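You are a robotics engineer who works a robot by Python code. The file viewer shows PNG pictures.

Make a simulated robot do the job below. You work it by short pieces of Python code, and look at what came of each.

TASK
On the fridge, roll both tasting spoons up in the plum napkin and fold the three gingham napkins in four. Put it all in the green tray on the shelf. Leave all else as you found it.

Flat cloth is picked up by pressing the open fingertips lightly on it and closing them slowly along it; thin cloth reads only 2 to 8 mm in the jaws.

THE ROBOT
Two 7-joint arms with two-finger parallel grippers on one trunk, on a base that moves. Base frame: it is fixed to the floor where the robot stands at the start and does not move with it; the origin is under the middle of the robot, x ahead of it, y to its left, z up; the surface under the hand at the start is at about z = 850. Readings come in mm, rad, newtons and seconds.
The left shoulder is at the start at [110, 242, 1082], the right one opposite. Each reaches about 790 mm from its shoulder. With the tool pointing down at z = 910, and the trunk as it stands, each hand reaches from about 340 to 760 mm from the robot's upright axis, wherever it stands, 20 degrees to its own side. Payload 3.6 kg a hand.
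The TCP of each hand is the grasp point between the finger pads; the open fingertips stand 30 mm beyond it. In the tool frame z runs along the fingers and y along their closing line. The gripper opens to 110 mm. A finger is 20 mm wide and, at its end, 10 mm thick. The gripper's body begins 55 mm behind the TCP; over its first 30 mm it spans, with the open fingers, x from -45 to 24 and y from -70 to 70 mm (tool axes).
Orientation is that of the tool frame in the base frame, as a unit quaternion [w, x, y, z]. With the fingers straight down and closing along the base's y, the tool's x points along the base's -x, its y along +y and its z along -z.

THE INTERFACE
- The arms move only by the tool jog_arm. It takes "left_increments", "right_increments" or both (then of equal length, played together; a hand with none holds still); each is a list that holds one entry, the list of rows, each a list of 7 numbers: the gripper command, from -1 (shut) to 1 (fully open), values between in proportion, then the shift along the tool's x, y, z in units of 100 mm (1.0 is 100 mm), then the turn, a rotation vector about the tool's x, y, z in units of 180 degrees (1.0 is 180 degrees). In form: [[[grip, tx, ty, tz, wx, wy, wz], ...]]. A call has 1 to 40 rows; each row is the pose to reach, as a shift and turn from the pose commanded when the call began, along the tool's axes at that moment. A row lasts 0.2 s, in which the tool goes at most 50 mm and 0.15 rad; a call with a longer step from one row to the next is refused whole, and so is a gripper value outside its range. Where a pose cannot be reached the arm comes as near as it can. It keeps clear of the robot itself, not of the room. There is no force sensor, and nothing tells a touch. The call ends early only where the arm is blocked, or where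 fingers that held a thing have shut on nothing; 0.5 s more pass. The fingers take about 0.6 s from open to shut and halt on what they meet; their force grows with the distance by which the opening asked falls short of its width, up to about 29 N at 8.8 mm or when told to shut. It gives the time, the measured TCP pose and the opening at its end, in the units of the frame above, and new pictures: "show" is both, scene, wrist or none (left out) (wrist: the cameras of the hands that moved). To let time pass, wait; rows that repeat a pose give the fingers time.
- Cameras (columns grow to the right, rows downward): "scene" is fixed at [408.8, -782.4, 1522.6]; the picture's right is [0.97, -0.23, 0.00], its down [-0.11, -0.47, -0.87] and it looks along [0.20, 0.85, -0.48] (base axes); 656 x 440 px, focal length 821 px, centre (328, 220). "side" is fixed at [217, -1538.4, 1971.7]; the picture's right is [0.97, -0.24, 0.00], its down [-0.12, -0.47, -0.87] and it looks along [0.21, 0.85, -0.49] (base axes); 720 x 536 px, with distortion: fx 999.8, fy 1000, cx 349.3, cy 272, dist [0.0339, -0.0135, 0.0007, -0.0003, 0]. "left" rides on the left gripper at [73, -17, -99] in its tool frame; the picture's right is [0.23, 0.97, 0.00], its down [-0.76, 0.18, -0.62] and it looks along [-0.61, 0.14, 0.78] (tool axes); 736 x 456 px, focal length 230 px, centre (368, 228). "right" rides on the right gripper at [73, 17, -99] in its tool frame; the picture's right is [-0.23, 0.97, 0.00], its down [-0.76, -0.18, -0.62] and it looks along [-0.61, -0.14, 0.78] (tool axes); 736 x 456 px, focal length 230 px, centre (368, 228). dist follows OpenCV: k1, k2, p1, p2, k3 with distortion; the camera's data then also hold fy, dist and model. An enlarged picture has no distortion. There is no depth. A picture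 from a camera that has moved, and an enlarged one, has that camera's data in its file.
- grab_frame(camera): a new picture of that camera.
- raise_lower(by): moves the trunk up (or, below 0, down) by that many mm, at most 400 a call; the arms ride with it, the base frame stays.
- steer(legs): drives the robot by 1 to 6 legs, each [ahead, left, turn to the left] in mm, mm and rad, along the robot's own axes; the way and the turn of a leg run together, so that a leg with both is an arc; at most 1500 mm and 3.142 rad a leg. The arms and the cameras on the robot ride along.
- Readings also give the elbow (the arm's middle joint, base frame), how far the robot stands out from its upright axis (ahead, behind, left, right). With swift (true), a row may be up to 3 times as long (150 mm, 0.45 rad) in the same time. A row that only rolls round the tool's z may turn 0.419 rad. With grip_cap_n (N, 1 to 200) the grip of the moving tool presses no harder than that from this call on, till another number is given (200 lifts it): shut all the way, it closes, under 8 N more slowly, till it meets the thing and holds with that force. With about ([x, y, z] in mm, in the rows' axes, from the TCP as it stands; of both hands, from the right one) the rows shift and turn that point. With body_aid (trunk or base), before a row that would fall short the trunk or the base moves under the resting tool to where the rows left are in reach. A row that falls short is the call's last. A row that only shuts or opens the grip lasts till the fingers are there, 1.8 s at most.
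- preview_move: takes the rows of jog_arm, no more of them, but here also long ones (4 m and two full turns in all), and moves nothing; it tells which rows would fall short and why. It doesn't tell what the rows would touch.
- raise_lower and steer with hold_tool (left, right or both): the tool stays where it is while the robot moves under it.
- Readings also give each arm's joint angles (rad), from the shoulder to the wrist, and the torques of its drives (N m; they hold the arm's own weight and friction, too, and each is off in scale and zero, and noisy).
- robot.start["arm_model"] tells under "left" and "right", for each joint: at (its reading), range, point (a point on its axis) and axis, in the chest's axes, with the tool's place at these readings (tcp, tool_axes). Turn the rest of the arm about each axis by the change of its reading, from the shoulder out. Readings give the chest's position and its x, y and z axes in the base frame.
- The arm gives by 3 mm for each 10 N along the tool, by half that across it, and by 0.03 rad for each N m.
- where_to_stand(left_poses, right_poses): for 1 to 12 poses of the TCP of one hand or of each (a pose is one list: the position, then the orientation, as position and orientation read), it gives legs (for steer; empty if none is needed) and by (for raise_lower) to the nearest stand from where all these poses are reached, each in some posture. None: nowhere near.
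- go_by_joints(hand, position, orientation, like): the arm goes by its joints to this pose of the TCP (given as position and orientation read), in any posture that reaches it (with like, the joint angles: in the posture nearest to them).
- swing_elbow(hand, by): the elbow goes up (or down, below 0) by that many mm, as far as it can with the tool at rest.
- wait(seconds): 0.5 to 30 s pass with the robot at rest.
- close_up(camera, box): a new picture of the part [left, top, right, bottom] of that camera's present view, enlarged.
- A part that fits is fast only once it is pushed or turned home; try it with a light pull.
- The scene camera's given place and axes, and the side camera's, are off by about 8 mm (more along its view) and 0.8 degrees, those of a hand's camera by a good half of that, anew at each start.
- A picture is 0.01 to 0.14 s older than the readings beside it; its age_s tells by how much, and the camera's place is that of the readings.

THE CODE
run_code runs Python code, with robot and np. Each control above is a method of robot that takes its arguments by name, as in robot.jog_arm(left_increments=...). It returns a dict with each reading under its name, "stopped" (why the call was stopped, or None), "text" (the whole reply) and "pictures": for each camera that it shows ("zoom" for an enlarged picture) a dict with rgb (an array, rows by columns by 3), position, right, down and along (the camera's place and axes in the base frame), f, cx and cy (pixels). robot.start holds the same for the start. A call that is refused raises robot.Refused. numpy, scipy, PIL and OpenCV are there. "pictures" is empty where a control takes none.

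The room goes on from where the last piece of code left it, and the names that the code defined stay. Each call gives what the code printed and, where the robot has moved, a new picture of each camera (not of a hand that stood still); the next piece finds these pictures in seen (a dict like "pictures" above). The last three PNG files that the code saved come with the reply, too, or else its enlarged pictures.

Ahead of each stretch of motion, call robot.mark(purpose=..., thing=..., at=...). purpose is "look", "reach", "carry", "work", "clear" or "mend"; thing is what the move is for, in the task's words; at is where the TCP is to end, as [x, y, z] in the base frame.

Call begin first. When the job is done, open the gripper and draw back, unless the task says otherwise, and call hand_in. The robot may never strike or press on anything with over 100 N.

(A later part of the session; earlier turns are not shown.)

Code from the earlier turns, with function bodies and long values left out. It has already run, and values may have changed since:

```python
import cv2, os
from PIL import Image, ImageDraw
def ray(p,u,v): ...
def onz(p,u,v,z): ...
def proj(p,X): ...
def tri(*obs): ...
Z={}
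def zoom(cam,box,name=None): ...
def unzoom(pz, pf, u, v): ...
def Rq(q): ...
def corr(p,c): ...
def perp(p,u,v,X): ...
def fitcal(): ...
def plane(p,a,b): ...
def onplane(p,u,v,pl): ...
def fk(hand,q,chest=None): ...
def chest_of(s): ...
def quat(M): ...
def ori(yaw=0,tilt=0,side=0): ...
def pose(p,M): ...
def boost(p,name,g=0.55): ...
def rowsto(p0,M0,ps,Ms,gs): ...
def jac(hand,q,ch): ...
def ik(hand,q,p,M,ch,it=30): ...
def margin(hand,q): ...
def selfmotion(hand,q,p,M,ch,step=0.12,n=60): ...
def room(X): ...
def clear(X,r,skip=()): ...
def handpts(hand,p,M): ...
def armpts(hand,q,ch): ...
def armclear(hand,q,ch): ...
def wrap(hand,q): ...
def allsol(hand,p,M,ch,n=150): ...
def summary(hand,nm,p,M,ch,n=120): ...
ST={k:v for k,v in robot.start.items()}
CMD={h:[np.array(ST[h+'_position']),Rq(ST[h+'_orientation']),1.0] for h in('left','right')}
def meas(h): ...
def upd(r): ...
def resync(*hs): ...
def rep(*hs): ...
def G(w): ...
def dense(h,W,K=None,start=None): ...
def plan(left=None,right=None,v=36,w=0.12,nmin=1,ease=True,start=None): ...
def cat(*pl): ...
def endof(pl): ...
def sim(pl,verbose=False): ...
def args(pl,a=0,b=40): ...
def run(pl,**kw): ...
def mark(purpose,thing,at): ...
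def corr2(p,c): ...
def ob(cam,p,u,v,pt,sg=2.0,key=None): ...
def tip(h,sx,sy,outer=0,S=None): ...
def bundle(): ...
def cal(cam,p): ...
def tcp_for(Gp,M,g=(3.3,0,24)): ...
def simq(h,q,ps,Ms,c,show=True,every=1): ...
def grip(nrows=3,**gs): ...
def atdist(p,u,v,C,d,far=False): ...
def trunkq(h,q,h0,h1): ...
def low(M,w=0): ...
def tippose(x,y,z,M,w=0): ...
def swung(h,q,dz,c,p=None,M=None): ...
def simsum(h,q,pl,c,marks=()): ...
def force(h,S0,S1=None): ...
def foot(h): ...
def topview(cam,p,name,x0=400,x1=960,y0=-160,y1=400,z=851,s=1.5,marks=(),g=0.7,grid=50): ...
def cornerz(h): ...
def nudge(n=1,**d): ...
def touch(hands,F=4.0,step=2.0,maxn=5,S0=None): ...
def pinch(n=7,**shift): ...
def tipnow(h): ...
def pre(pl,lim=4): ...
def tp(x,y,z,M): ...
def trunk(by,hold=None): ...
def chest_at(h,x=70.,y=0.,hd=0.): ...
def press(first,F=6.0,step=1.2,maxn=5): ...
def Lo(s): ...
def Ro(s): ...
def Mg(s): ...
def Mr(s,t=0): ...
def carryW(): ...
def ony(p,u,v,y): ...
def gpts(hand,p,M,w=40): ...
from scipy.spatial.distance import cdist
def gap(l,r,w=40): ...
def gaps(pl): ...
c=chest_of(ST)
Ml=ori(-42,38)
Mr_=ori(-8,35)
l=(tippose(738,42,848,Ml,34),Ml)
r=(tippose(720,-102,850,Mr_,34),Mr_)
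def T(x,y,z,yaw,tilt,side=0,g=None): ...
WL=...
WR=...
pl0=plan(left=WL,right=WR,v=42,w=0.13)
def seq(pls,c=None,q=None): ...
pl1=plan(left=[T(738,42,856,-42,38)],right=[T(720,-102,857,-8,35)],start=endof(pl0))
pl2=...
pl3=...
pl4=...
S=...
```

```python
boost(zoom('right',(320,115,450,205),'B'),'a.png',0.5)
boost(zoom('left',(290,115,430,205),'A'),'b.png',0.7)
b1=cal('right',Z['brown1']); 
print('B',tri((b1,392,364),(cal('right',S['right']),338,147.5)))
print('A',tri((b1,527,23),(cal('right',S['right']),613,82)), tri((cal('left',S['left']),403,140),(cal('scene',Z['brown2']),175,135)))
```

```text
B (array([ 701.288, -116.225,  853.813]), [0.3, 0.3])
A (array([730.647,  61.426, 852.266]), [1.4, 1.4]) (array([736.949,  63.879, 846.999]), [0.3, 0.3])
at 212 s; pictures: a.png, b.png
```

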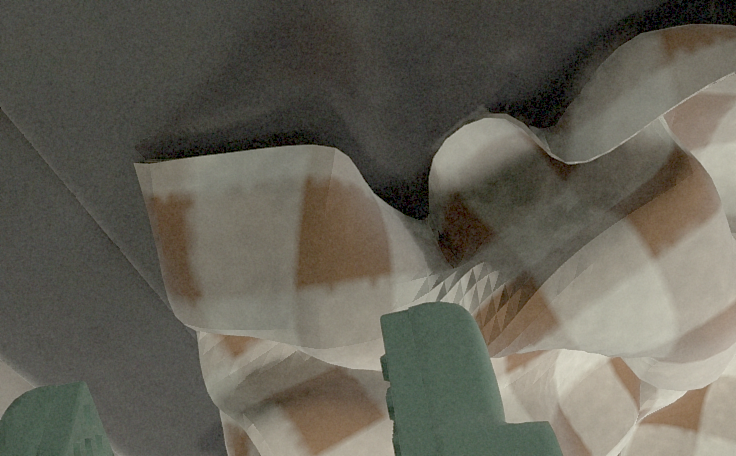

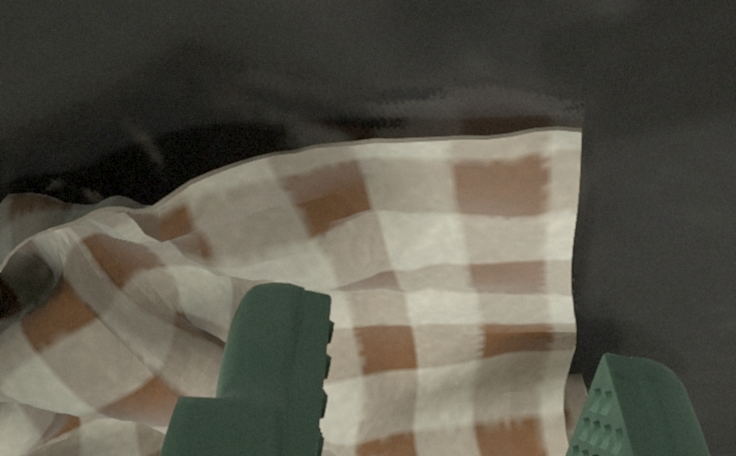

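```python
def cp(x,y,z,M):
    """TCP that puts the middle of the fingertips' lower edge at x,y,z"""
    return np.array([x,y,z],float)-M@[-10*np.sign(M[2,0]),0,30]
def C(x,y,z,yaw,tilt,side=0,g=None):
    M=ori(yaw,tilt,side); return (cp(x,y,z,M),M,g)
pl=plan(left=[C(735,43,868,-42,36,0,G(28)),C(738,40,853,-42,36,0,G(28))],right=[C(715,-106,872,-13,33,0,G(25)),C(718,-106.5,856,-13,33,0,G(25))],v=20)
print(gaps(pl))
if pre(pl):
    run(pl); S0=press({'left':[0,0,-5],'right':[0,0,-5]},F=5.5,step=1.3,maxn=4)
    i1=zoom('right',(290,110,460,230))['rgb']; i2=zoom('left',(290,110,460,230))['rgb']
    Image.fromarray((255*(np.vstack([i1,i2])/255.)**0.6).astype(np.uint8)).save('a.png')
```

```text
20.2
sim left 5 margin (0.48, 2, 4) {'shelf': (40, 1)} end q [ 1.33  0.08 -1.84  0.61  1.96 -0.61 -0.15] elb [ 412.  238. 1157.]
sim right 5 margin (0.29, 3, 0) {'shelf': (42, 1), 'counter': (25, 4), 'spout': (38, 4)} end q [ 1.53  0.06 -2.25  0.94 -2.21  0.91 -1.85] elb [ 425. -237. 1206.]
left p [730.6  46.3 883.6] err [-0.3 -0.1  0.5] rot 0.004 w 28.4 q [ 1.33  0.09 -1.83  0.64  1.92 -0.6  -0.12] elb [ 412.  241. 1157.] ('fridge', 50)
right p [ 709.4 -106.   886.9] err [-0.9 -1.3  0.3] rot 0.003 w 25.4 q [ 1.53  0.07 -2.25  0.96 -2.22  0.91 -1.83] elb [ 426. -240. 1208.] ('counter', 24)
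t 212.9 chest [98.7, 0.1, 1266.4] base [70.2, -1.0, 0.0]
left 848.2 [-1.   0.8  0.4]
right 851.2 [ 2.7  1.6 -2.1]
left cmd corner 846.7 meas 847.5 F [-2.3  1.1  1.7] dtau [-0.16 -0.36  0.15 -0.33  0.09 -0.1  -0.02]
right cmd corner 849.7 meas 850.5 F [ 3.2  1.3 -1.1] dtau [-0.46  0.29 -0.73  0.66  0.2   0.13 -0.01]
left cmd corner 845.4 meas 846.2 F [-0.1  0.2  0.4] dtau [-0.19 -0.1  -0.03  0.    0.07 -0.05 -0.01]
right cmd corner 848.4 meas 850.3 F [4.1 0.9 1. ] dtau [-2.02  0.08 -0.95  1.45  0.35  0.07 -0.04]
left cmd corner 844.1 meas 845.2 F [ 3.1 -1.6 -0.6] dtau [-0.85  0.6  -0.43  0.18  0.06 -0.27 -0.02]
right cmd corner 847.1 meas 850.2 F [2.1 0.8 3.4] dtau [-2.68  0.14 -1.38  1.05  0.33  0.29  0.01]
left cmd corner 842.8 meas 845.2 F [ 0.1 -0.   3.2] dtau [-2.16  0.3  -0.32 -0.04  0.09 -0.35 -0.09]
right cmd corner 845.8 meas 850.0 F [2.  1.3 8.7] dtau [-5.84  0.89 -1.96  1.87  0.69  0.23 -0.08]
at 216 s; pictures: scene, right, left, side, a.png
```

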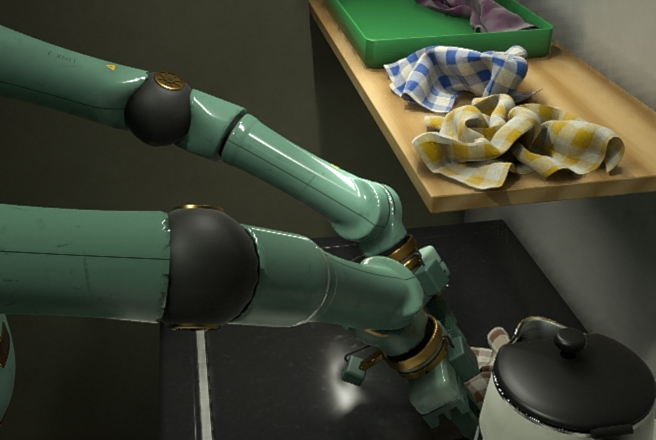

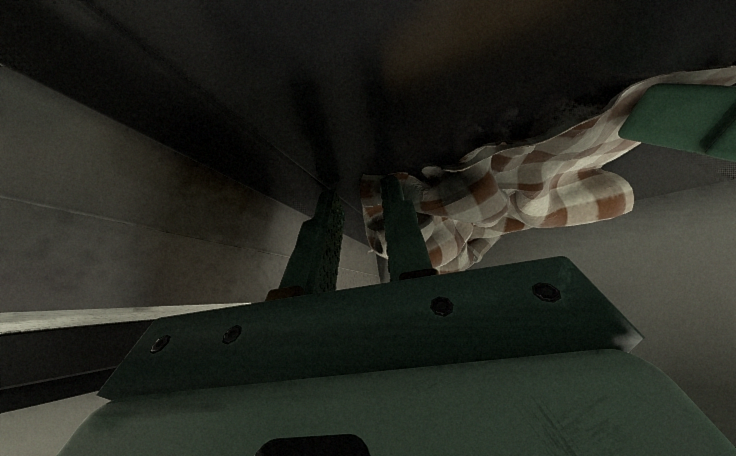

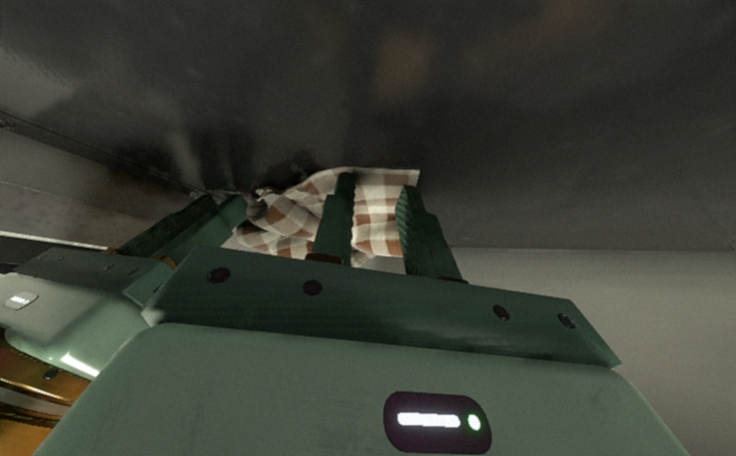

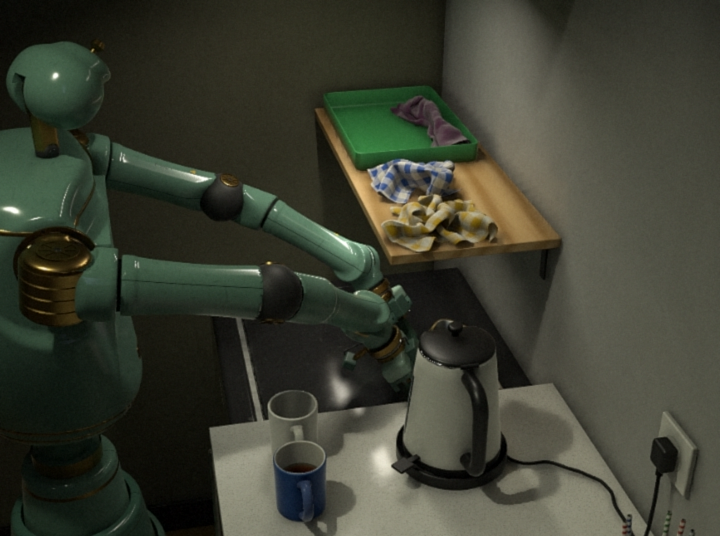

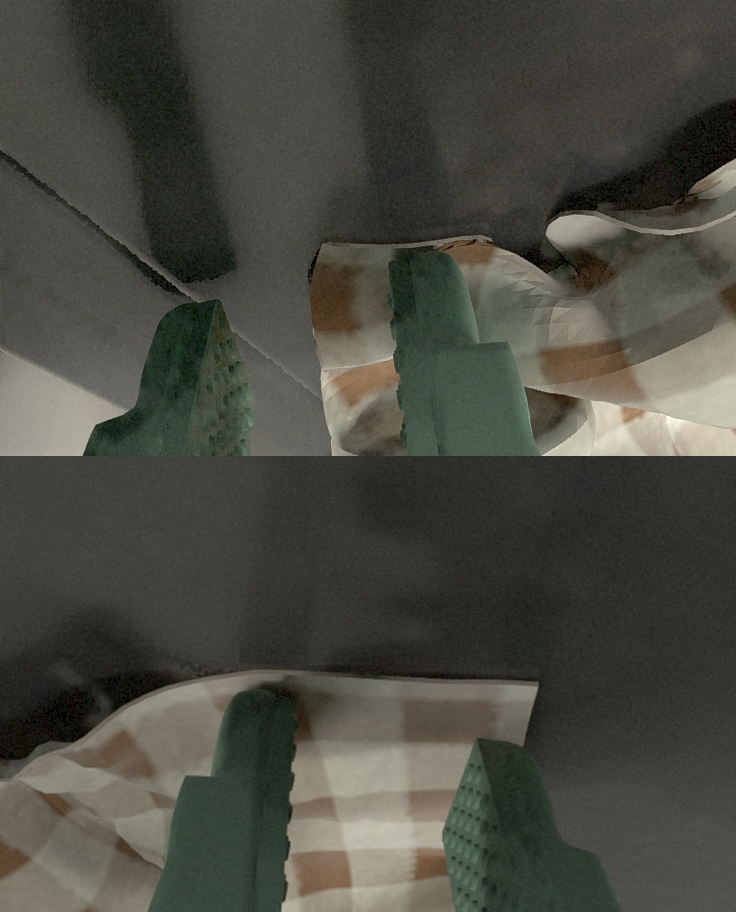

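```python
Mq=ori(-13,33,3); yv=ori(-13,0,0)[:,1]; hv=np.array([np.cos(np.radians(-13)),np.sin(np.radians(-13)),0])
c0=np.array([718,-106.5,0]); c1=c0+yv*16+hv*3
def at(c_,z,M,w=25):
    p=cp(c_[0],c_[1],0,M); p[2]=z-low(M,w); return p
pl=plan(right=[(at(c0+yv*1,858,Mq),Mq,None),(at(c1,859,Mq),Mq,None),(at(c1,846,Mq),Mq,None)],v=12,nmin=4,ease=False)
print(gap(CMD['left'],(pl['right'][0][-1],Mq)))
if pre(pl):
    run(pl); print(cornerz('right'),force('right',S0).round(1))
    boost(zoom('right',(290,110,460,230)),'a.png',0.5)
```

```text
11.6
sim right 4 margin (0.33, 3, 0) {'counter': (21, 0), 'spout': (34, 0)} end q [ 1.48  0.03 -2.22  0.85 -2.18  0.84 -1.89] elb [ 421. -228. 1192.]
right p [715.4 -91.8 880.7] err [-1.  -0.5  3.1] rot 0.007 w 25.4 q [ 1.49  0.04 -2.22  0.88 -2.2   0.85 -1.86] elb [ 423. -231. 1196.] ('counter', 29)
t 217.2 chest [97.4, -0.1, 1266.6] base [70.2, -1.0, 0.0]
849.209948637282 [-0.4 -0.1  7.1]
at 217 s; pictures: scene, right, side, a.png
```

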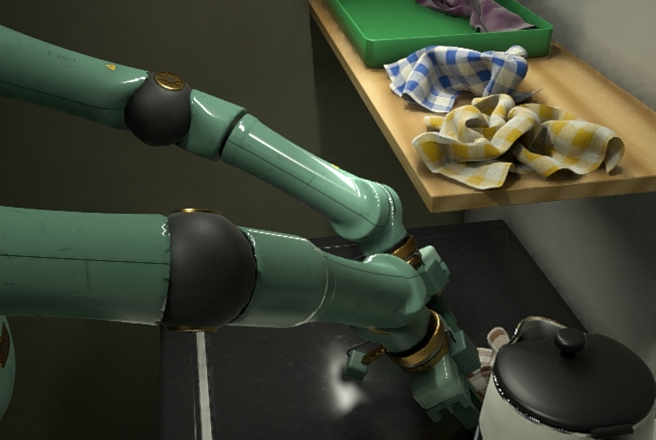

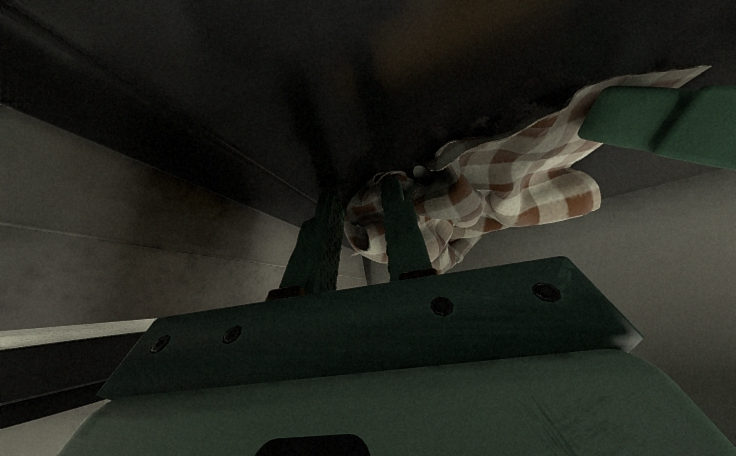

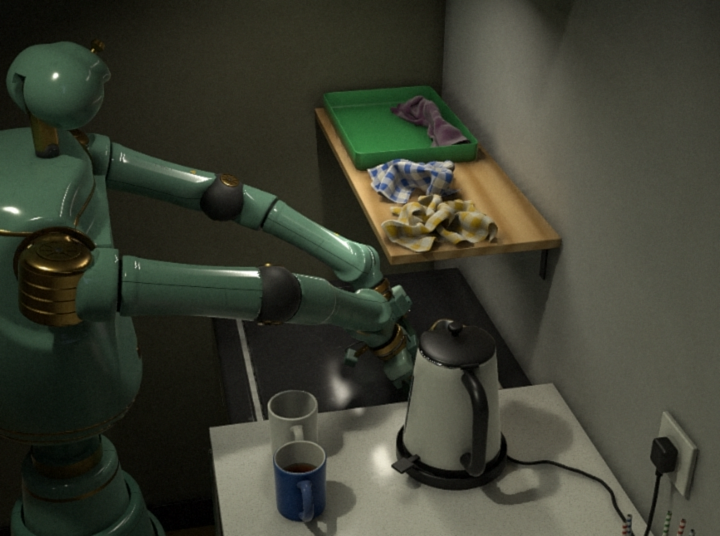

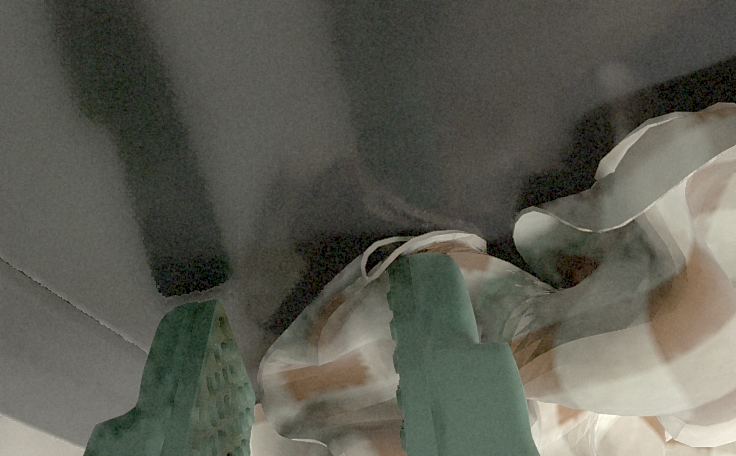

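```python
pinch(6,left=[0,0,-1.2])
if 1.2<ST['left_grip_width']<4:
    pl=plan(left=[C(728,55,872,-42,36),C(668,140,895,-38,36)],v=25)
    if pre(pl):
        mark('work','brown gingham napkin',pl['left'][0][-1]); run(pl); rep('right')
        boost(robot.grab_frame(camera='right')['pictures']['right'],'a.png',0.5)
```

```text
left p [730.7  45.9 875.4] err [-0.2 -0.5  3.7] rot 0.012 w 2.0 q [ 1.29  0.06 -1.78  0.57  1.95 -0.61 -0.2 ] elb [ 408.  233. 1148.] ('fridge', 41)
t 220.1 chest [97.4, -0.1, 1266.5] base [70.3, -1.0, 0.0]
sim left 8 margin (0.44, 3, 7) {'shelf': (44, 3)} end q [ 1.61  0.54 -2.13  1.42  1.4  -0.45  0.59] elb [ 396.  381. 1236.]
left p [660.3 146.4 925.4] err [-0.2  0.5  0.3] rot 0.006 w 2.0 q [ 1.62  0.54 -2.16  1.43  1.39 -0.42  0.62] elb [ 397.  380. 1241.] ('shelf', 62)
t 222.3 chest [98.0, 0.5, 1267.1] base [70.3, -0.9, 0.0]
right p [715.1 -89.9 880.2] err [-1.3  1.4  2.6] rot 0.003 w 24.8 q [ 1.49  0.04 -2.22  0.87 -2.19  0.85 -1.87] elb [ 423. -230. 1196.] ('counter', 30)
t 222.3 chest [98.0, 0.5, 1267.1] base [70.3, -0.9, 0.0]
at 222 s; pictures: scene, left, side, a.png
```

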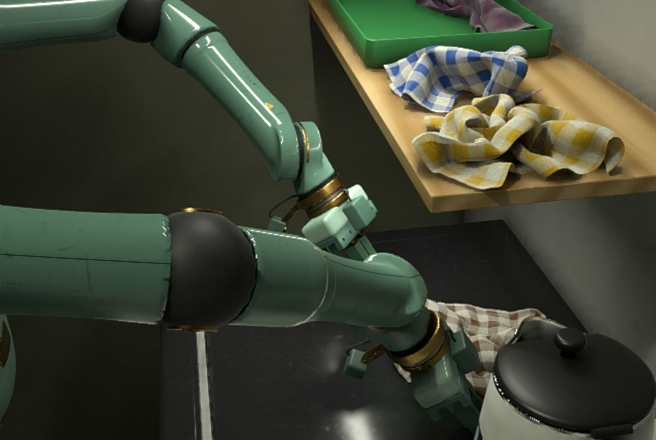

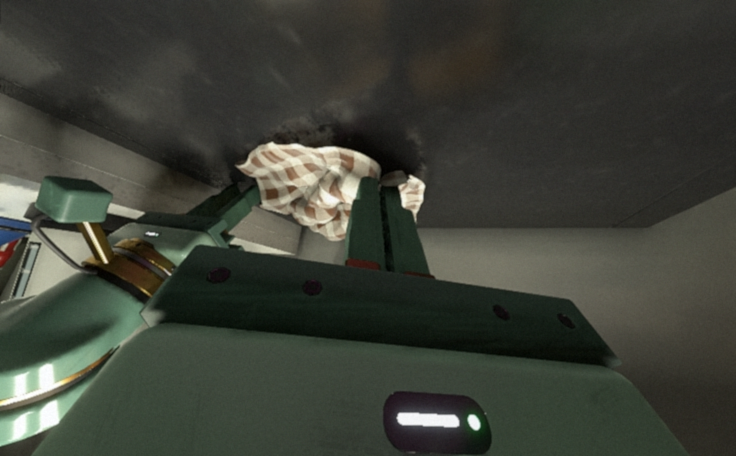

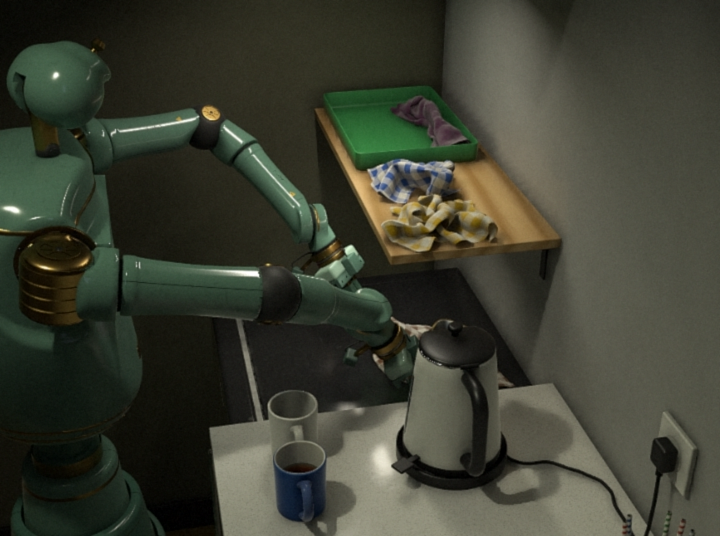

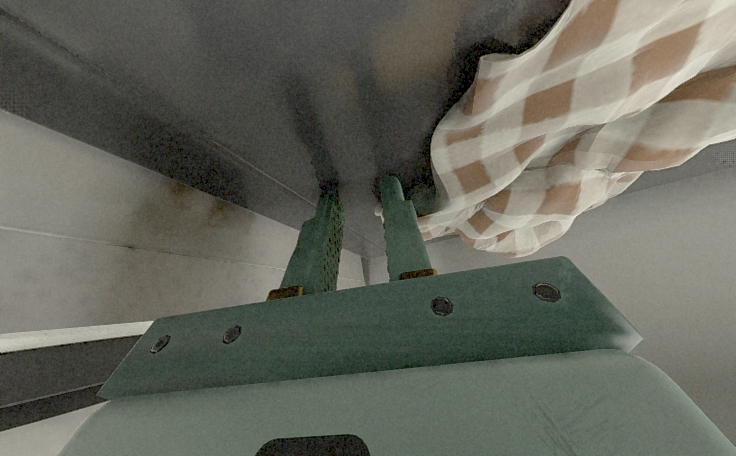

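```python
S={h:robot.grab_frame(camera=h)['pictures'][h] for h in('left','right')}
i1=topview('left',S['left'],None,600,840,-130,170,z=851,s=2.4,grid=25)
i2=topview('right',S['right'],None,600,840,-130,170,z=851,s=2.4,grid=25,g=0.55)
Image.fromarray(np.hstack([i1,i2])).save('a.png')
boost(zoom('right',(400,0,620,170),'B'),'b.png',0.55)
boost(zoom('left',(220,120,400,240),'A'),'c.png',0.7)
```

```text
at 222 s; pictures: a.png, b.png, c.png
```

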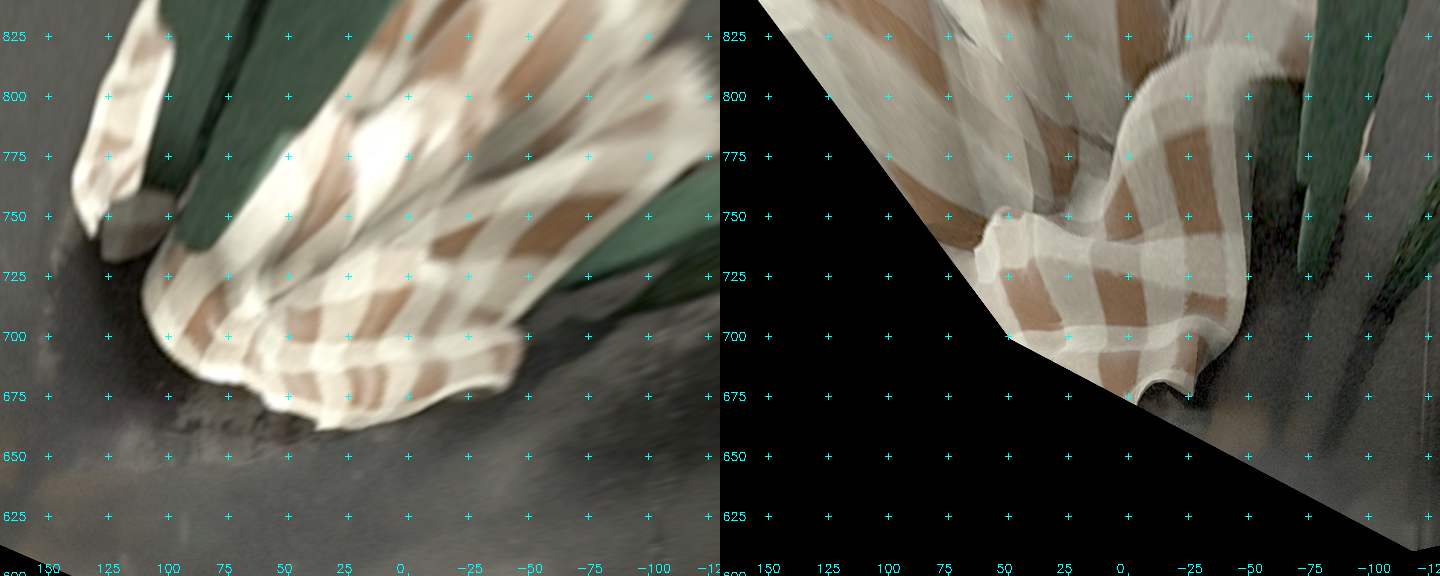

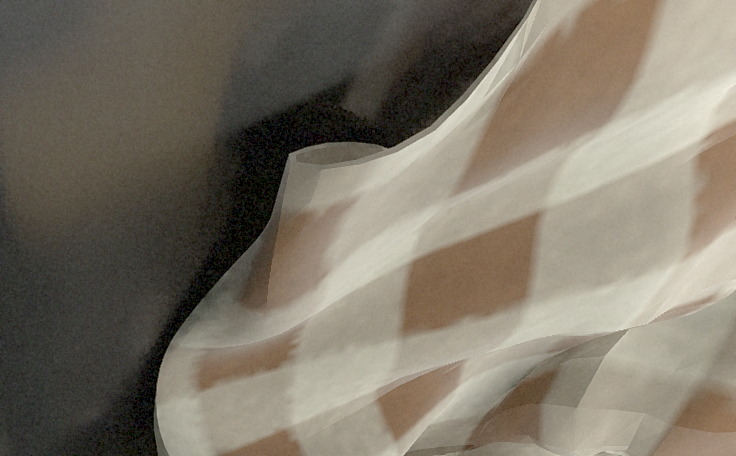

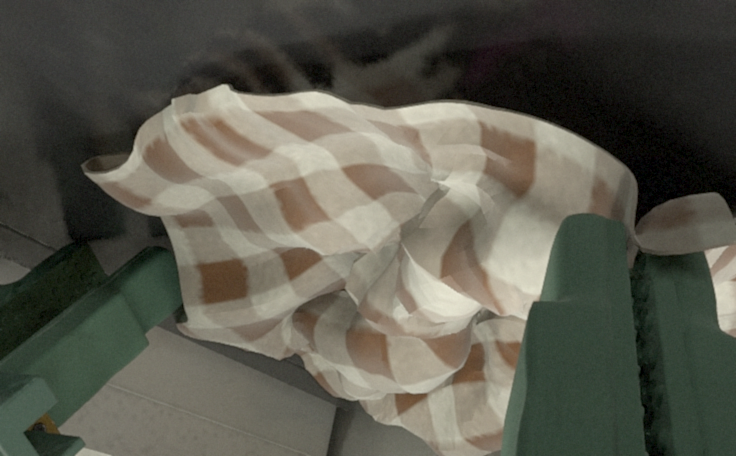

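```python
pl=plan(left=[C(630,180,950,-34,33),C(560,245,1020,-28,28)],right=[C(700,-88,905,-13,30,0,G(30)),C(615,-25,935,-8,18,0,G(30))],v=30)
print(gaps(pl))
if pre(pl):
    mark('work','brown gingham napkin',pl['left'][0][-1]); run(pl)
    S={h:robot.grab_frame(camera=h)['pictures'][h] for h in('left','right')}
    i1=topview('left',S['left'],None,540,840,-100,200,z=851,s=2.4,grid=25)
    i2=topview('right',S['right'],None,540,840,-100,200,z=851,s=2.4,grid=25,g=0.55)
    Image.fromarray(np.hstack([i1,i2])).save('a.png')
```

```text
111.4
sim left 8 margin (0.29, 3, 7) {'wallL': (34, 7)} end q [ 2.09  0.98 -2.27  2.03  1.56 -0.88  0.88] elb [ 299.  489. 1329.]
sim right 8 margin (0.34, 3, 2) {'shelf': (13, 4), 'counter': (36, 0)} end q [ 1.77  0.07 -2.15  1.33 -1.98  1.17 -1.97] elb [ 430. -238. 1284.]
left p [ 554.8  248.2 1051.2] err [-0.6  0.7  0. ] rot 0.006 w 2.0 q [ 2.    1.03 -2.16  2.04  1.56 -0.94  0.87] elb [ 294.  496. 1313.] ('wallL', 28)
right p [614.5 -25.6 966.8] err [-0.7 -0.6  0.2] rot 0.006 w 29.4 q [ 1.77  0.07 -2.15  1.35 -1.99  1.17 -1.96] elb [ 430. -239. 1286.] ('shelf', 36)
t 224.4 chest [98.5, 0.2, 1266.9] base [70.3, -1.0, 0.0]
at 225 s; pictures: scene, right, left, side, a.png
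```

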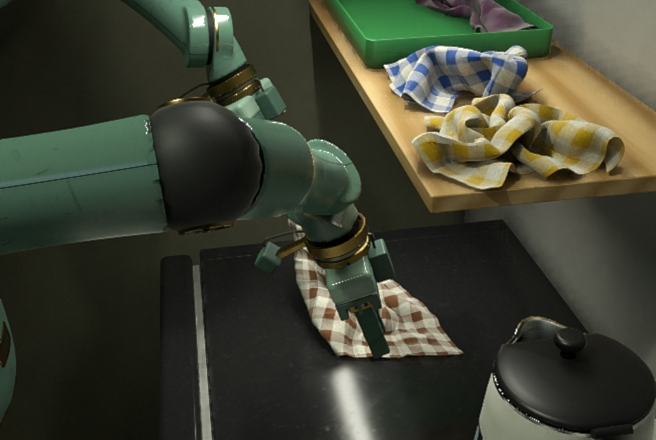

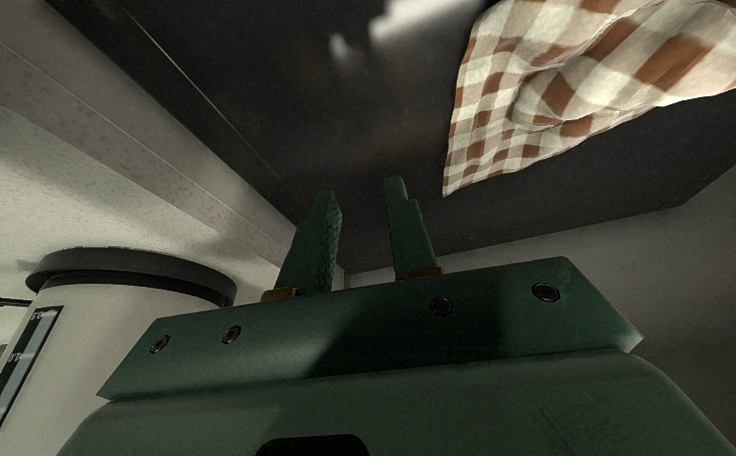

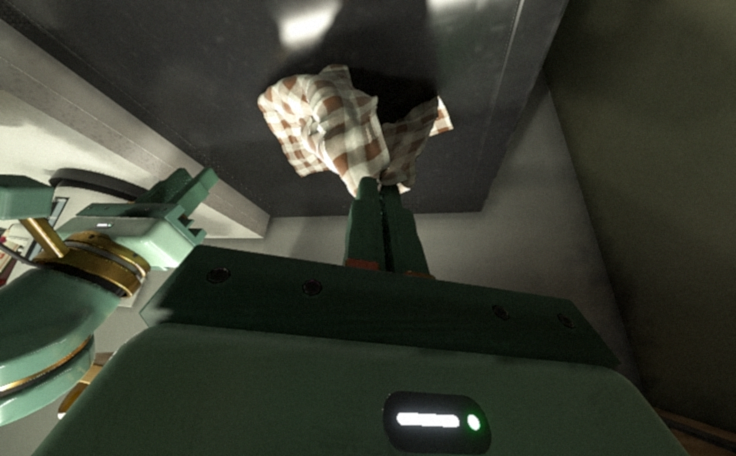

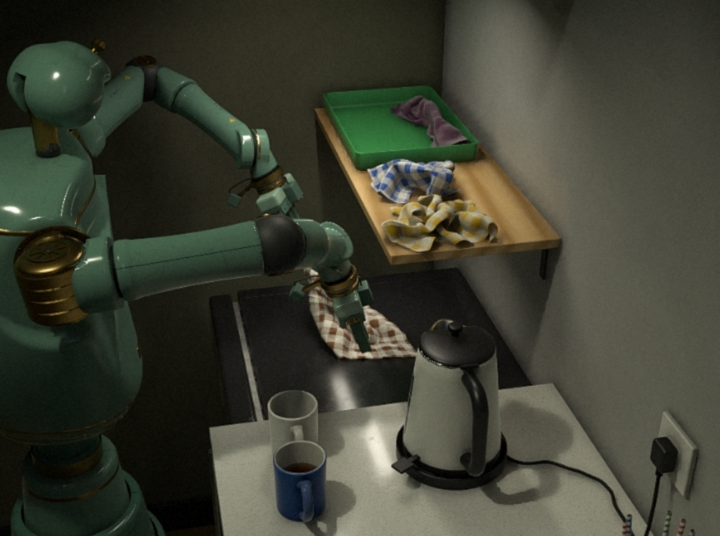

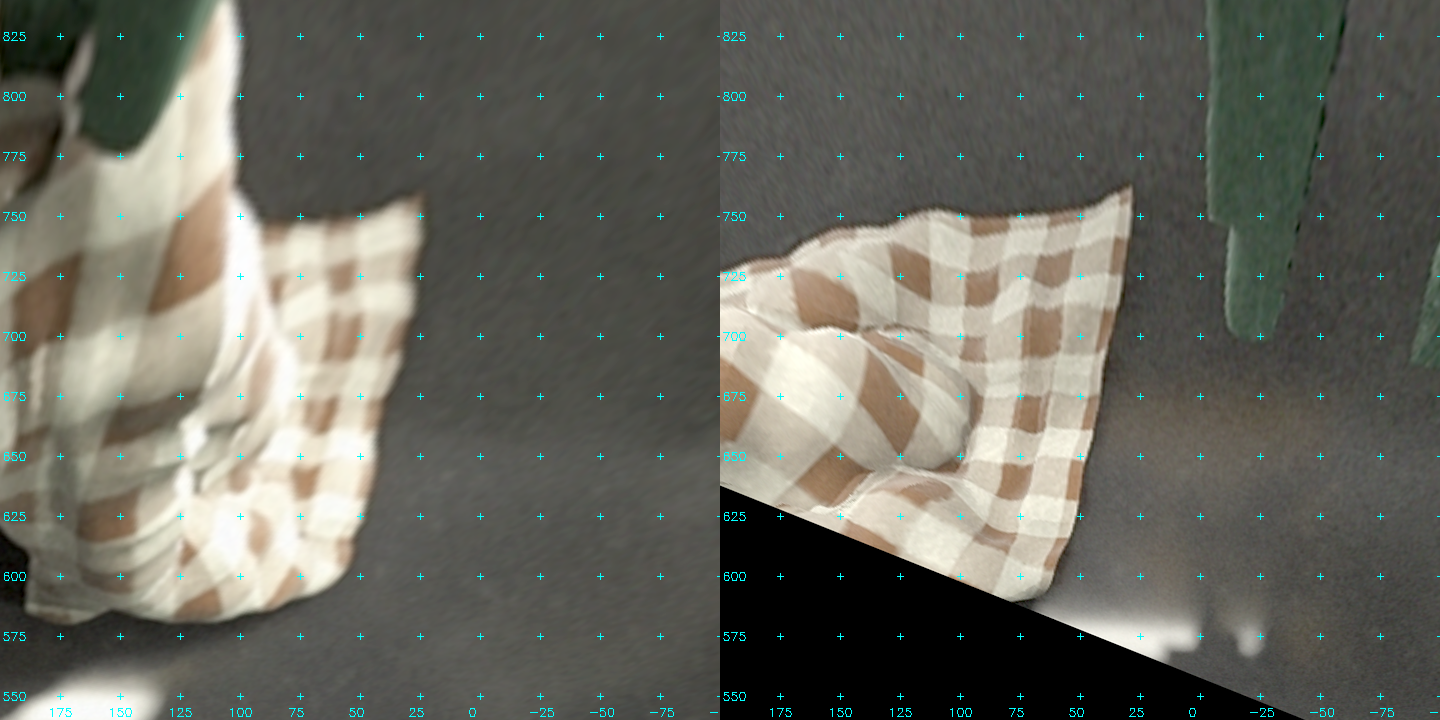

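```python
boost(zoom('left',(245,45,475,205),'A'),'a.png',0.55)
boost(zoom('scene',(270,200,480,370),'sc'),'b.png',0.6)
topview('left',S['left'],'c.png',500,860,0,400,z=851,s=2.2,grid=25,g=0.55)
```

```text
at 225 s; pictures: a.png, b.png, c.png
```

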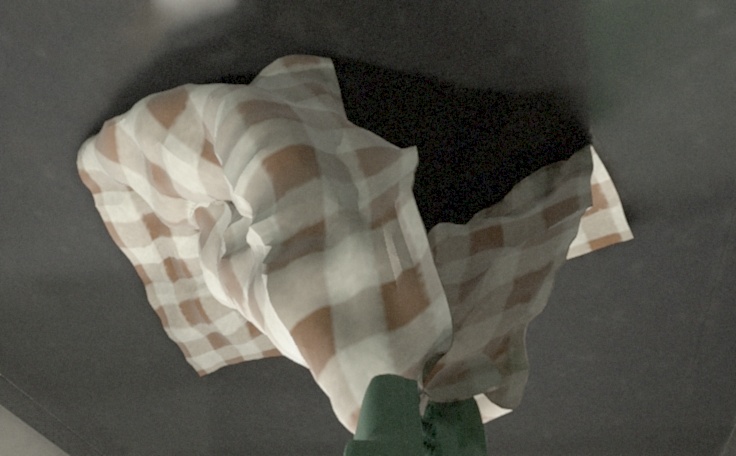

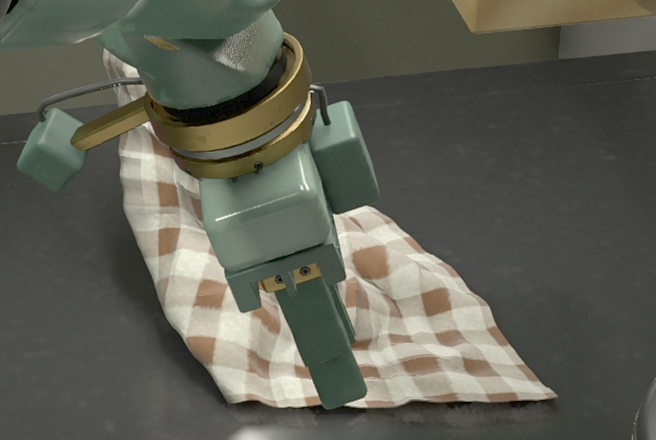

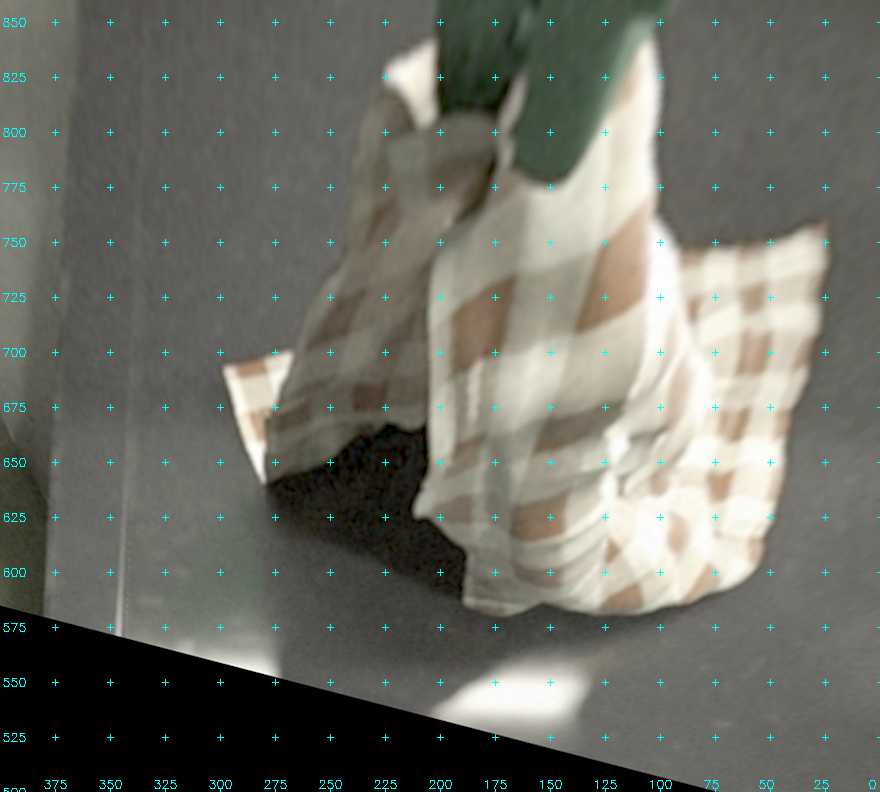

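```python
def F(x,y,z,head,tilt,side=0,g=None):
    """camera on the far side; head: where the fingers lean to, tilt>0 leans them that way"""
    M=ori(head-180,-tilt,side); return (cp(x,y,z,M) if abs(tilt)>3 else tp(x,y,z,M),M,g)
def FT(x,y,z,head,tilt,side=0,g=None):
    M=ori(head-180,-tilt,side); return (tp(x,y,z,M),M,g)
pa=plan(left=[T(515,243,950,-28,22),T(480,238,878,-28,15),T(478,238,880,-28,15,0,G(30))],
        right=[T(615,-25,945,-35,12,5),T(620,-20,945,-70,0,15),T(630,-15,940,-85,-5,20)],v=36,w=0.135)
pb=plan(left=[T(500,243,935,-55,5,8),T(590,258,950,-115,-10,17),FT(670,272,900,14,26,0,G(28))],
        right=[T(650,0,935,-110,-15,24),T(685,25,920,-140,-32,16),FT(720,48,895,12,42,0,G(28))],start=endof(pa),v=36,w=0.135)
pc=plan(left=[F(684,276,848,14,26)],right=[F(737,52,851,12,42)],start=endof(pb))
pd=plan(left=[FT(650,255,940,10,30),FT(615,215,1060,4,38),FT(615,205,1150,0,42)],right=[FT(680,5,940,10,42),FT(620,-55,1060,4,42),FT(615,-70,1150,0,44)],start=endof(pc))
pe=plan(left=[FT(585,205,1110,0,30),FT(440,205,1000,0,-5)],right=[FT(585,-70,1110,0,32),FT(440,-70,1000,0,0)],start=endof(pd))
pf=plan(left=[FT(530,205,970,0,8),FT(590,205,860,0,22)],right=[FT(530,-70,970,0,14),FT(590,-70,860,0,32)],start=endof(pe))
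seq([pa,pb,pc,pd,pe,pf]);
```

```text
part 0 gap 118.3
   left 12 bad 0 margin (np.float64(0.29), 3, 11) {'wallL': (27, 2)} end q [ 1.72  0.92 -2.28  2.08  1.25 -0.94  1.15] elb [ 324.  477. 1259.]
   right 12 bad 0 margin (np.float64(0.42), 3, 0) {'shelf': (18, 5)} end q [ 1.65  0.2  -1.95  1.39 -2.15  1.14 -0.61] elb [ 429. -277. 1251.]
part 1 gap 84.0
   left 20 bad 0 margin (np.float64(0.25), 3, 4) {} end q [ 1.73  0.58 -2.27  1.45  1.41 -0.89 -1.49] elb [ 392.  394. 1267.]
   right 20 bad 0 margin (np.float64(0.07), 5, 19) {'shelf': (36, 0)} end q [ 1.27 -0.04 -1.66  0.9  -2.79  0.99  0.88] elb [ 405. -199. 1147.]
part 2 gap 87.2
   left 2 bad 0 margin (np.float64(0.3), 3, 0) {} end q [ 1.59  0.49 -2.26  1.2   1.43 -0.78 -1.62] elb [ 401.  369. 1228.]
   right 2 bad 0 margin (np.float64(0.09), 2, 1) {} end q [ 1.19 -0.31 -1.56  0.3  -2.6   0.68  0.65] elb [ 375. -118. 1135.]
part 3 gap 91.8
   left 12 bad 0 margin (np.float64(0.28), 3, 4) {'shelf': (10, 5), 'trF': (38, 5)} end q [ 2.31  0.76 -2.2   2.08  1.46 -1.2  -1.35] elb [ 321.  440. 1398.]
   right 12 bad 0 margin (np.float64(0.05), 5, 2) {'shelf': (3, 5)} end q [ 1.96  0.44 -1.78  1.94 -2.61  1.64  1.11] elb [ 400. -350. 1348.]
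part 4 gap 135.0
   left 9 bad 0 margin (np.float64(0.25), 3, 8) {} end q [ 2.13  0.72 -2.32  2.11  2.13 -1.26 -1.61] elb [ 348.  431. 1362.]
   right 9 bad 0 margin (np.float64(0.3), 5, 0) {} end q [ 1.67  0.46 -1.74  2.02 -2.15  1.71  1.05] elb [ 410. -354. 1264.]
part 5 gap 135.0
   left 8 bad 0 margin (np.float64(0.26), 3, 0) {} end q [ 1.68  0.57 -2.3   1.7   1.21 -0.89 -1.4 ] elb [ 393.  391. 1254.]
   right 8 bad 0 margin (np.float64(0.06), 5, 6) {'counter': (34, 7)} end q [ 1.49  0.3  -2.08  1.64 -2.8   1.25  1.44] elb [ 417. -309. 1200.]
at 225 s; pictures: none, as the robot has not moved
```

```python
pb=plan(left=[T(500,243,940,-55,5,8),T(580,258,965,-115,-10,17),FT(668,272,968,14,28,0,G(28))],
        right=[T(645,-5,945,-110,-15,24),T(675,20,955,-140,-32,16),FT(715,46,962,12,42,0,G(28))],start=endof(pa),v=36,w=0.135)
q=seq([pa,pb])
c2=chest_at(110); st={h:(v[0]-[0,0,70],v[1],v[2]) for h,v in endof(pb).items()}
pc=plan(left=[F(684,276,848,14,26)],right=[F(737,52,851,12,38)],start=st)
pd=plan(left=[FT(645,255,940,10,30),FT(600,215,1050,4,40),FT(612,205,1150,0,44)],right=[FT(675,5,940,10,42),FT(600,-55,1050,4,44),FT(612,-70,1150,0,46)],start=endof(pc))
pe=plan(left=[FT(585,205,1110,0,30),FT(440,205,1000,0,-5)],right=[FT(585,-70,1110,0,32),FT(440,-70,1000,0,0)],start=endof(pd))
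pf=plan(left=[FT(530,205,970,0,8),FT(590,205,860,0,22)],right=[FT(530,-70,970,0,12),FT(590,-70,860,0,26)],start=endof(pe))
seq([pc,pd,pe,pf],c2,q);
```

```text
part 0 gap 118.3
   left 12 bad 0 margin (np.float64(0.29), 3, 11) {'wallL': (27, 2)} end q [ 1.72  0.92 -2.28  2.08  1.25 -0.94  1.15] elb [ 324.  477. 1259.]
   right 12 bad 0 margin (np.float64(0.42), 3, 0) {'shelf': (18, 5)} end q [ 1.65  0.2  -1.95  1.39 -2.15  1.14 -0.61] elb [ 429. -277. 1251.]
part 1 gap 87.5
   left 20 bad 0 margin (np.float64(0.25), 3, 3) {'shelf': (13, 19), 'trF': (36, 19)} end q [ 1.88  0.65 -2.25  1.59  1.46 -1.02 -1.46] elb [ 378.  412. 1305.]
   right 20 bad 0 margin (np.float64(0.11), 5, 19) {'shelf': (22, 16)} end q [ 1.4   0.04 -1.65  1.12 -2.76  1.16  0.85] elb [ 420. -224. 1185.]
part 0 gap 87.5
   left 2 bad 0 margin (np.float64(0.32), 3, 0) {} end q [ 1.83  0.63 -2.23  1.49  1.44 -0.95 -1.52] elb [ 407.  406. 1205.]
   right 2 bad 0 margin (np.float64(0.12), 5, 0) {'mugW': (33, 1)} end q [ 1.41 -0.06 -1.62  0.89 -2.66  1.09  0.73] elb [ 435. -193. 1098.]
part 1 gap 92.0
   left 12 bad 0 margin (np.float64(0.3), 4, 8) {'shelf': (23, 4)} end q [ 2.51  0.82 -2.1   2.14  1.66 -1.33 -1.39] elb [ 314.  452. 1349.]
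   right 12 bad 0 margin (np.float64(0.06), 5, 2) {'shelf': (22, 5), 'mugW': (37, 0)} end q [ 2.12  0.47 -1.65  2.   -2.56  1.8   1.01] elb [ 409. -356. 1308.]
part 2 gap 135.0
   left 9 bad 0 margin (np.float64(0.3), 4, 8) {} end q [ 2.37  0.79 -2.24  2.21  2.34 -1.43 -1.55] elb [ 339.  447. 1322.]
   right 9 bad 0 margin (np.float64(0.35), 5, 0) {} end q [ 1.81  0.48 -1.57  2.11 -2.09  1.9   1.03] elb [ 430. -359. 1220.]
part 3 gap 135.1
   left 8 bad 0 margin (np.float64(0.3), 3, 7) {} end q [ 1.91  0.67 -2.26  1.92  1.33 -1.05 -1.37] elb [ 397.  419. 1225.]
   right 8 bad 0 margin (np.float64(0.16), 5, 7) {'counter': (37, 7)} end q [ 1.57  0.41 -1.83  1.81 -2.7   1.51  1.15] elb [ 433. -340. 1142.]
at 225 s; pictures: none, as the robot has not moved
```

```python
pl=cat(pa,pb)
if pre(pl):
    mark('work','brown gingham napkin',pa['left'][0][-1]); run(pa)
    mark('reach','brown gingham napkin',cp(684,276,848,ori(-166,-26))); run(pb); trunk(-62)
    def tv(x0,x1,y0,y1,s=2.0,z=851,name='a.png',cams=('left','right'),marks=(),g=0.6):
        global S
        S={h:robot.grab_frame(camera=h)['pictures'][h] for h in cams}
        Image.fromarray(np.hstack([topview(h,S[h],None,x0,x1,y0,y1,z=z,s=s,grid=25,g=g,marks=marks) for h in cams])).save(name)
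    tv(500,820,-30,350)
```

```text
sim left 32 margin (0.25, 3, 15) {'shelf': (13, 31), 'wallL': (27, 2), 'trF': (36, 31)} end q [ 1.88  0.65 -2.25  1.59  1.46 -1.02 -1.46] elb [ 378.  412. 1305.]
sim right 32 margin (0.11, 5, 31) {'shelf': (18, 5)} end q [ 1.4   0.04 -1.65  1.12 -2.76  1.16  0.85] elb [ 420. -224. 1185.]
left p [471.1 241.9 908.7] err [-0.   0.3 -0.3] rot 0.008 w 29.7 q [ 1.62  0.97 -2.15  2.08  1.26 -1.01  1.11] elb [ 312.  486. 1242.] ('wallL', 37)
right p [619.1 -19.2 968.4] err [-0.9 -0.9  0.3] rot 0.006 w 29.4 q [ 1.65  0.21 -1.95  1.4  -2.15  1.14 -0.61] elb [ 428. -279. 1252.] ('shelf', 34)
t 227.5 chest [98.4, 0.1, 1266.6] base [70.2, -1.0, 0.0]
left p [655.1 269.5 994.4] err [ 0.8  0.9 -0.1] rot 0.007 w 29.7 q [ 1.79  0.7  -2.1   1.59  1.44 -1.11 -1.48] elb [ 372.  424. 1284.] ('shelf', 13)
right p [695.3  41.5 984.4] err [-0.1 -0.3  0.1] rot 0.004 w 29.4 q [ 1.52  0.02 -1.84  1.12 -2.6   1.07  0.99] elb [ 426. -220. 1214.] ('shelf', 22)
t 231.9 chest [98.4, 0.3, 1266.8] base [70.2, -1.0, 0.0]
left p [654.5 269.3 934. ] err [0. 0. 0.] rot 0.0 w 29.7 q [ 1.53  0.81 -1.65  1.68  1.37 -1.42 -1.48] elb [ 366.  448. 1159.] ('shelf', 50)
right p [694.8  41.1 923.9] err [0. 0. 0.] rot 0.0 w 29.4 q [ 1.45  0.08 -1.65  1.23 -2.81  1.23  0.88] elb [ 437. -236. 1121.] ('mugW', 54)
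t 233.2 chest [115.0, 0.3, 1204.1] base [70.3, -1.0, 0.0]
at 233 s; pictures: scene, right, left, side, a.png
```

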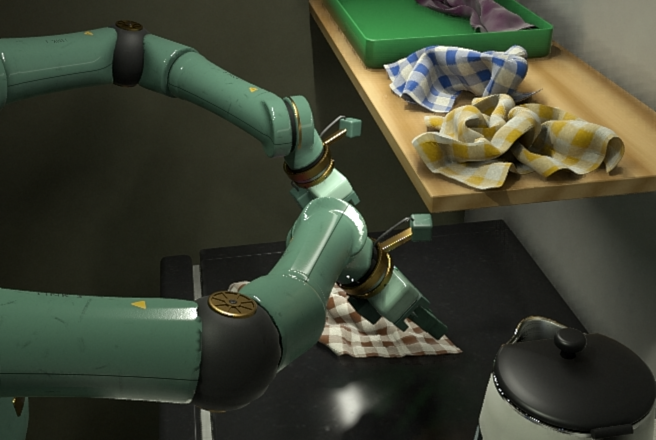

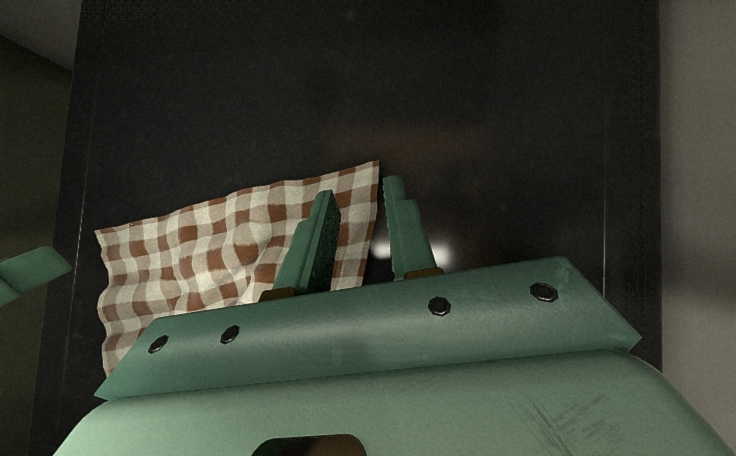

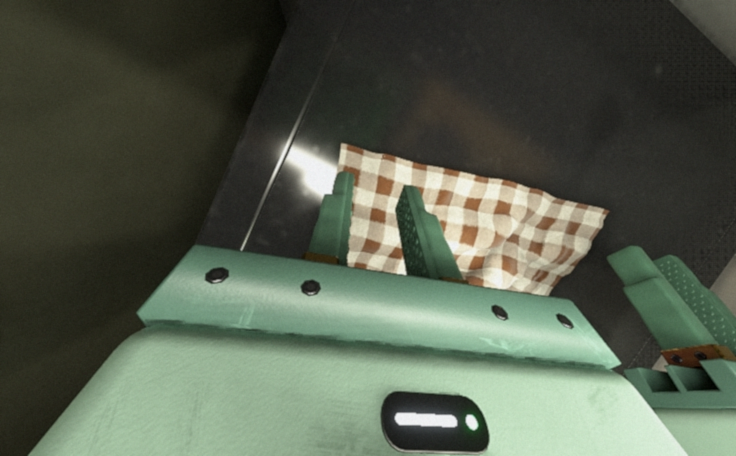

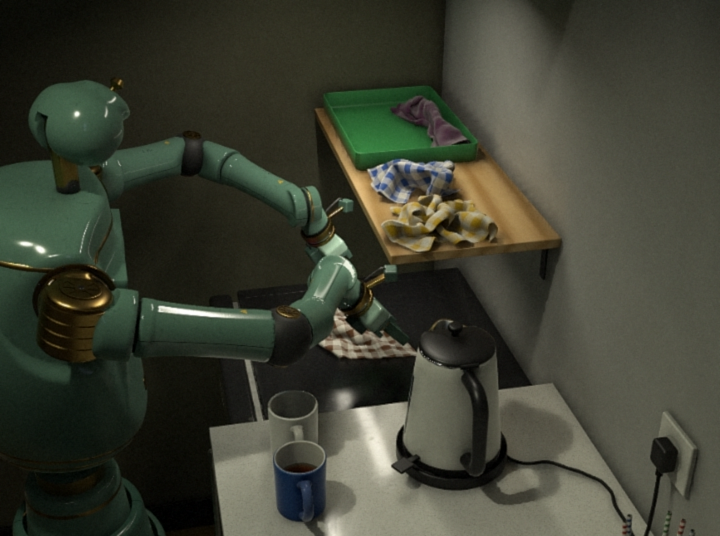

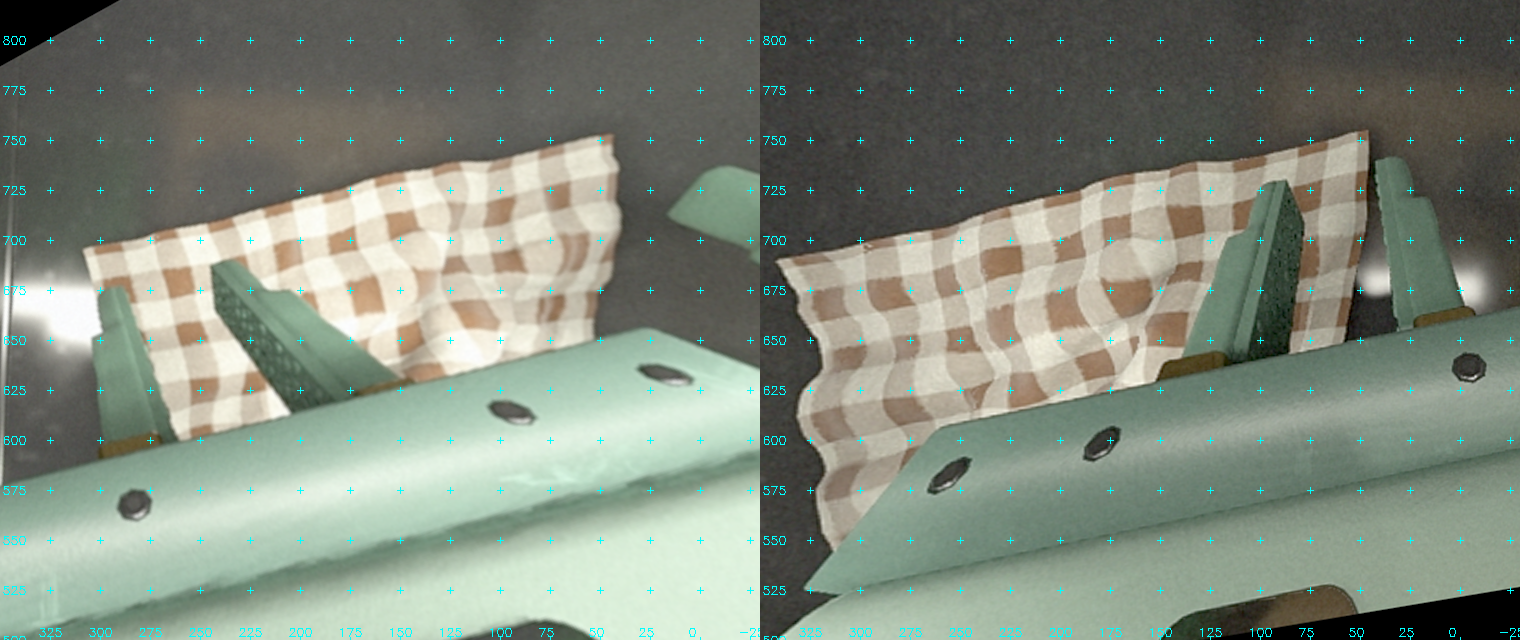

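```python
ims=[]
for h in('left','right'):
    pz=zoom(h,(280,130,480,290),'f'+h); p,M=meas(h)[:2]; w=ST[h+'_grip_width']
    im=(255*(pz['rgb']/255.)**0.55).astype(np.uint8).copy()
    for col,pp in(((255,0,0),pz),((0,0,255),cal(h,pz))):
        for sx in(-10,10):
            for sy in(-1,1):
                for o in(0,10):
                    u,v=proj(pp,p+M@[sx,sy*(w/2+o),30]); cv2.circle(im,(int(u),int(v)),2,col,-1)
    ims.append(im)
Image.fromarray(np.vstack(ims)).save('a.png')
sc=robot.grab_frame(camera='scene')['pictures']['scene']
print(onz(cal('scene',Z['sc']),556,398,851))
```

```text
[755.148  30.838 851.   ]
at 233 s; pictures: a.png
```

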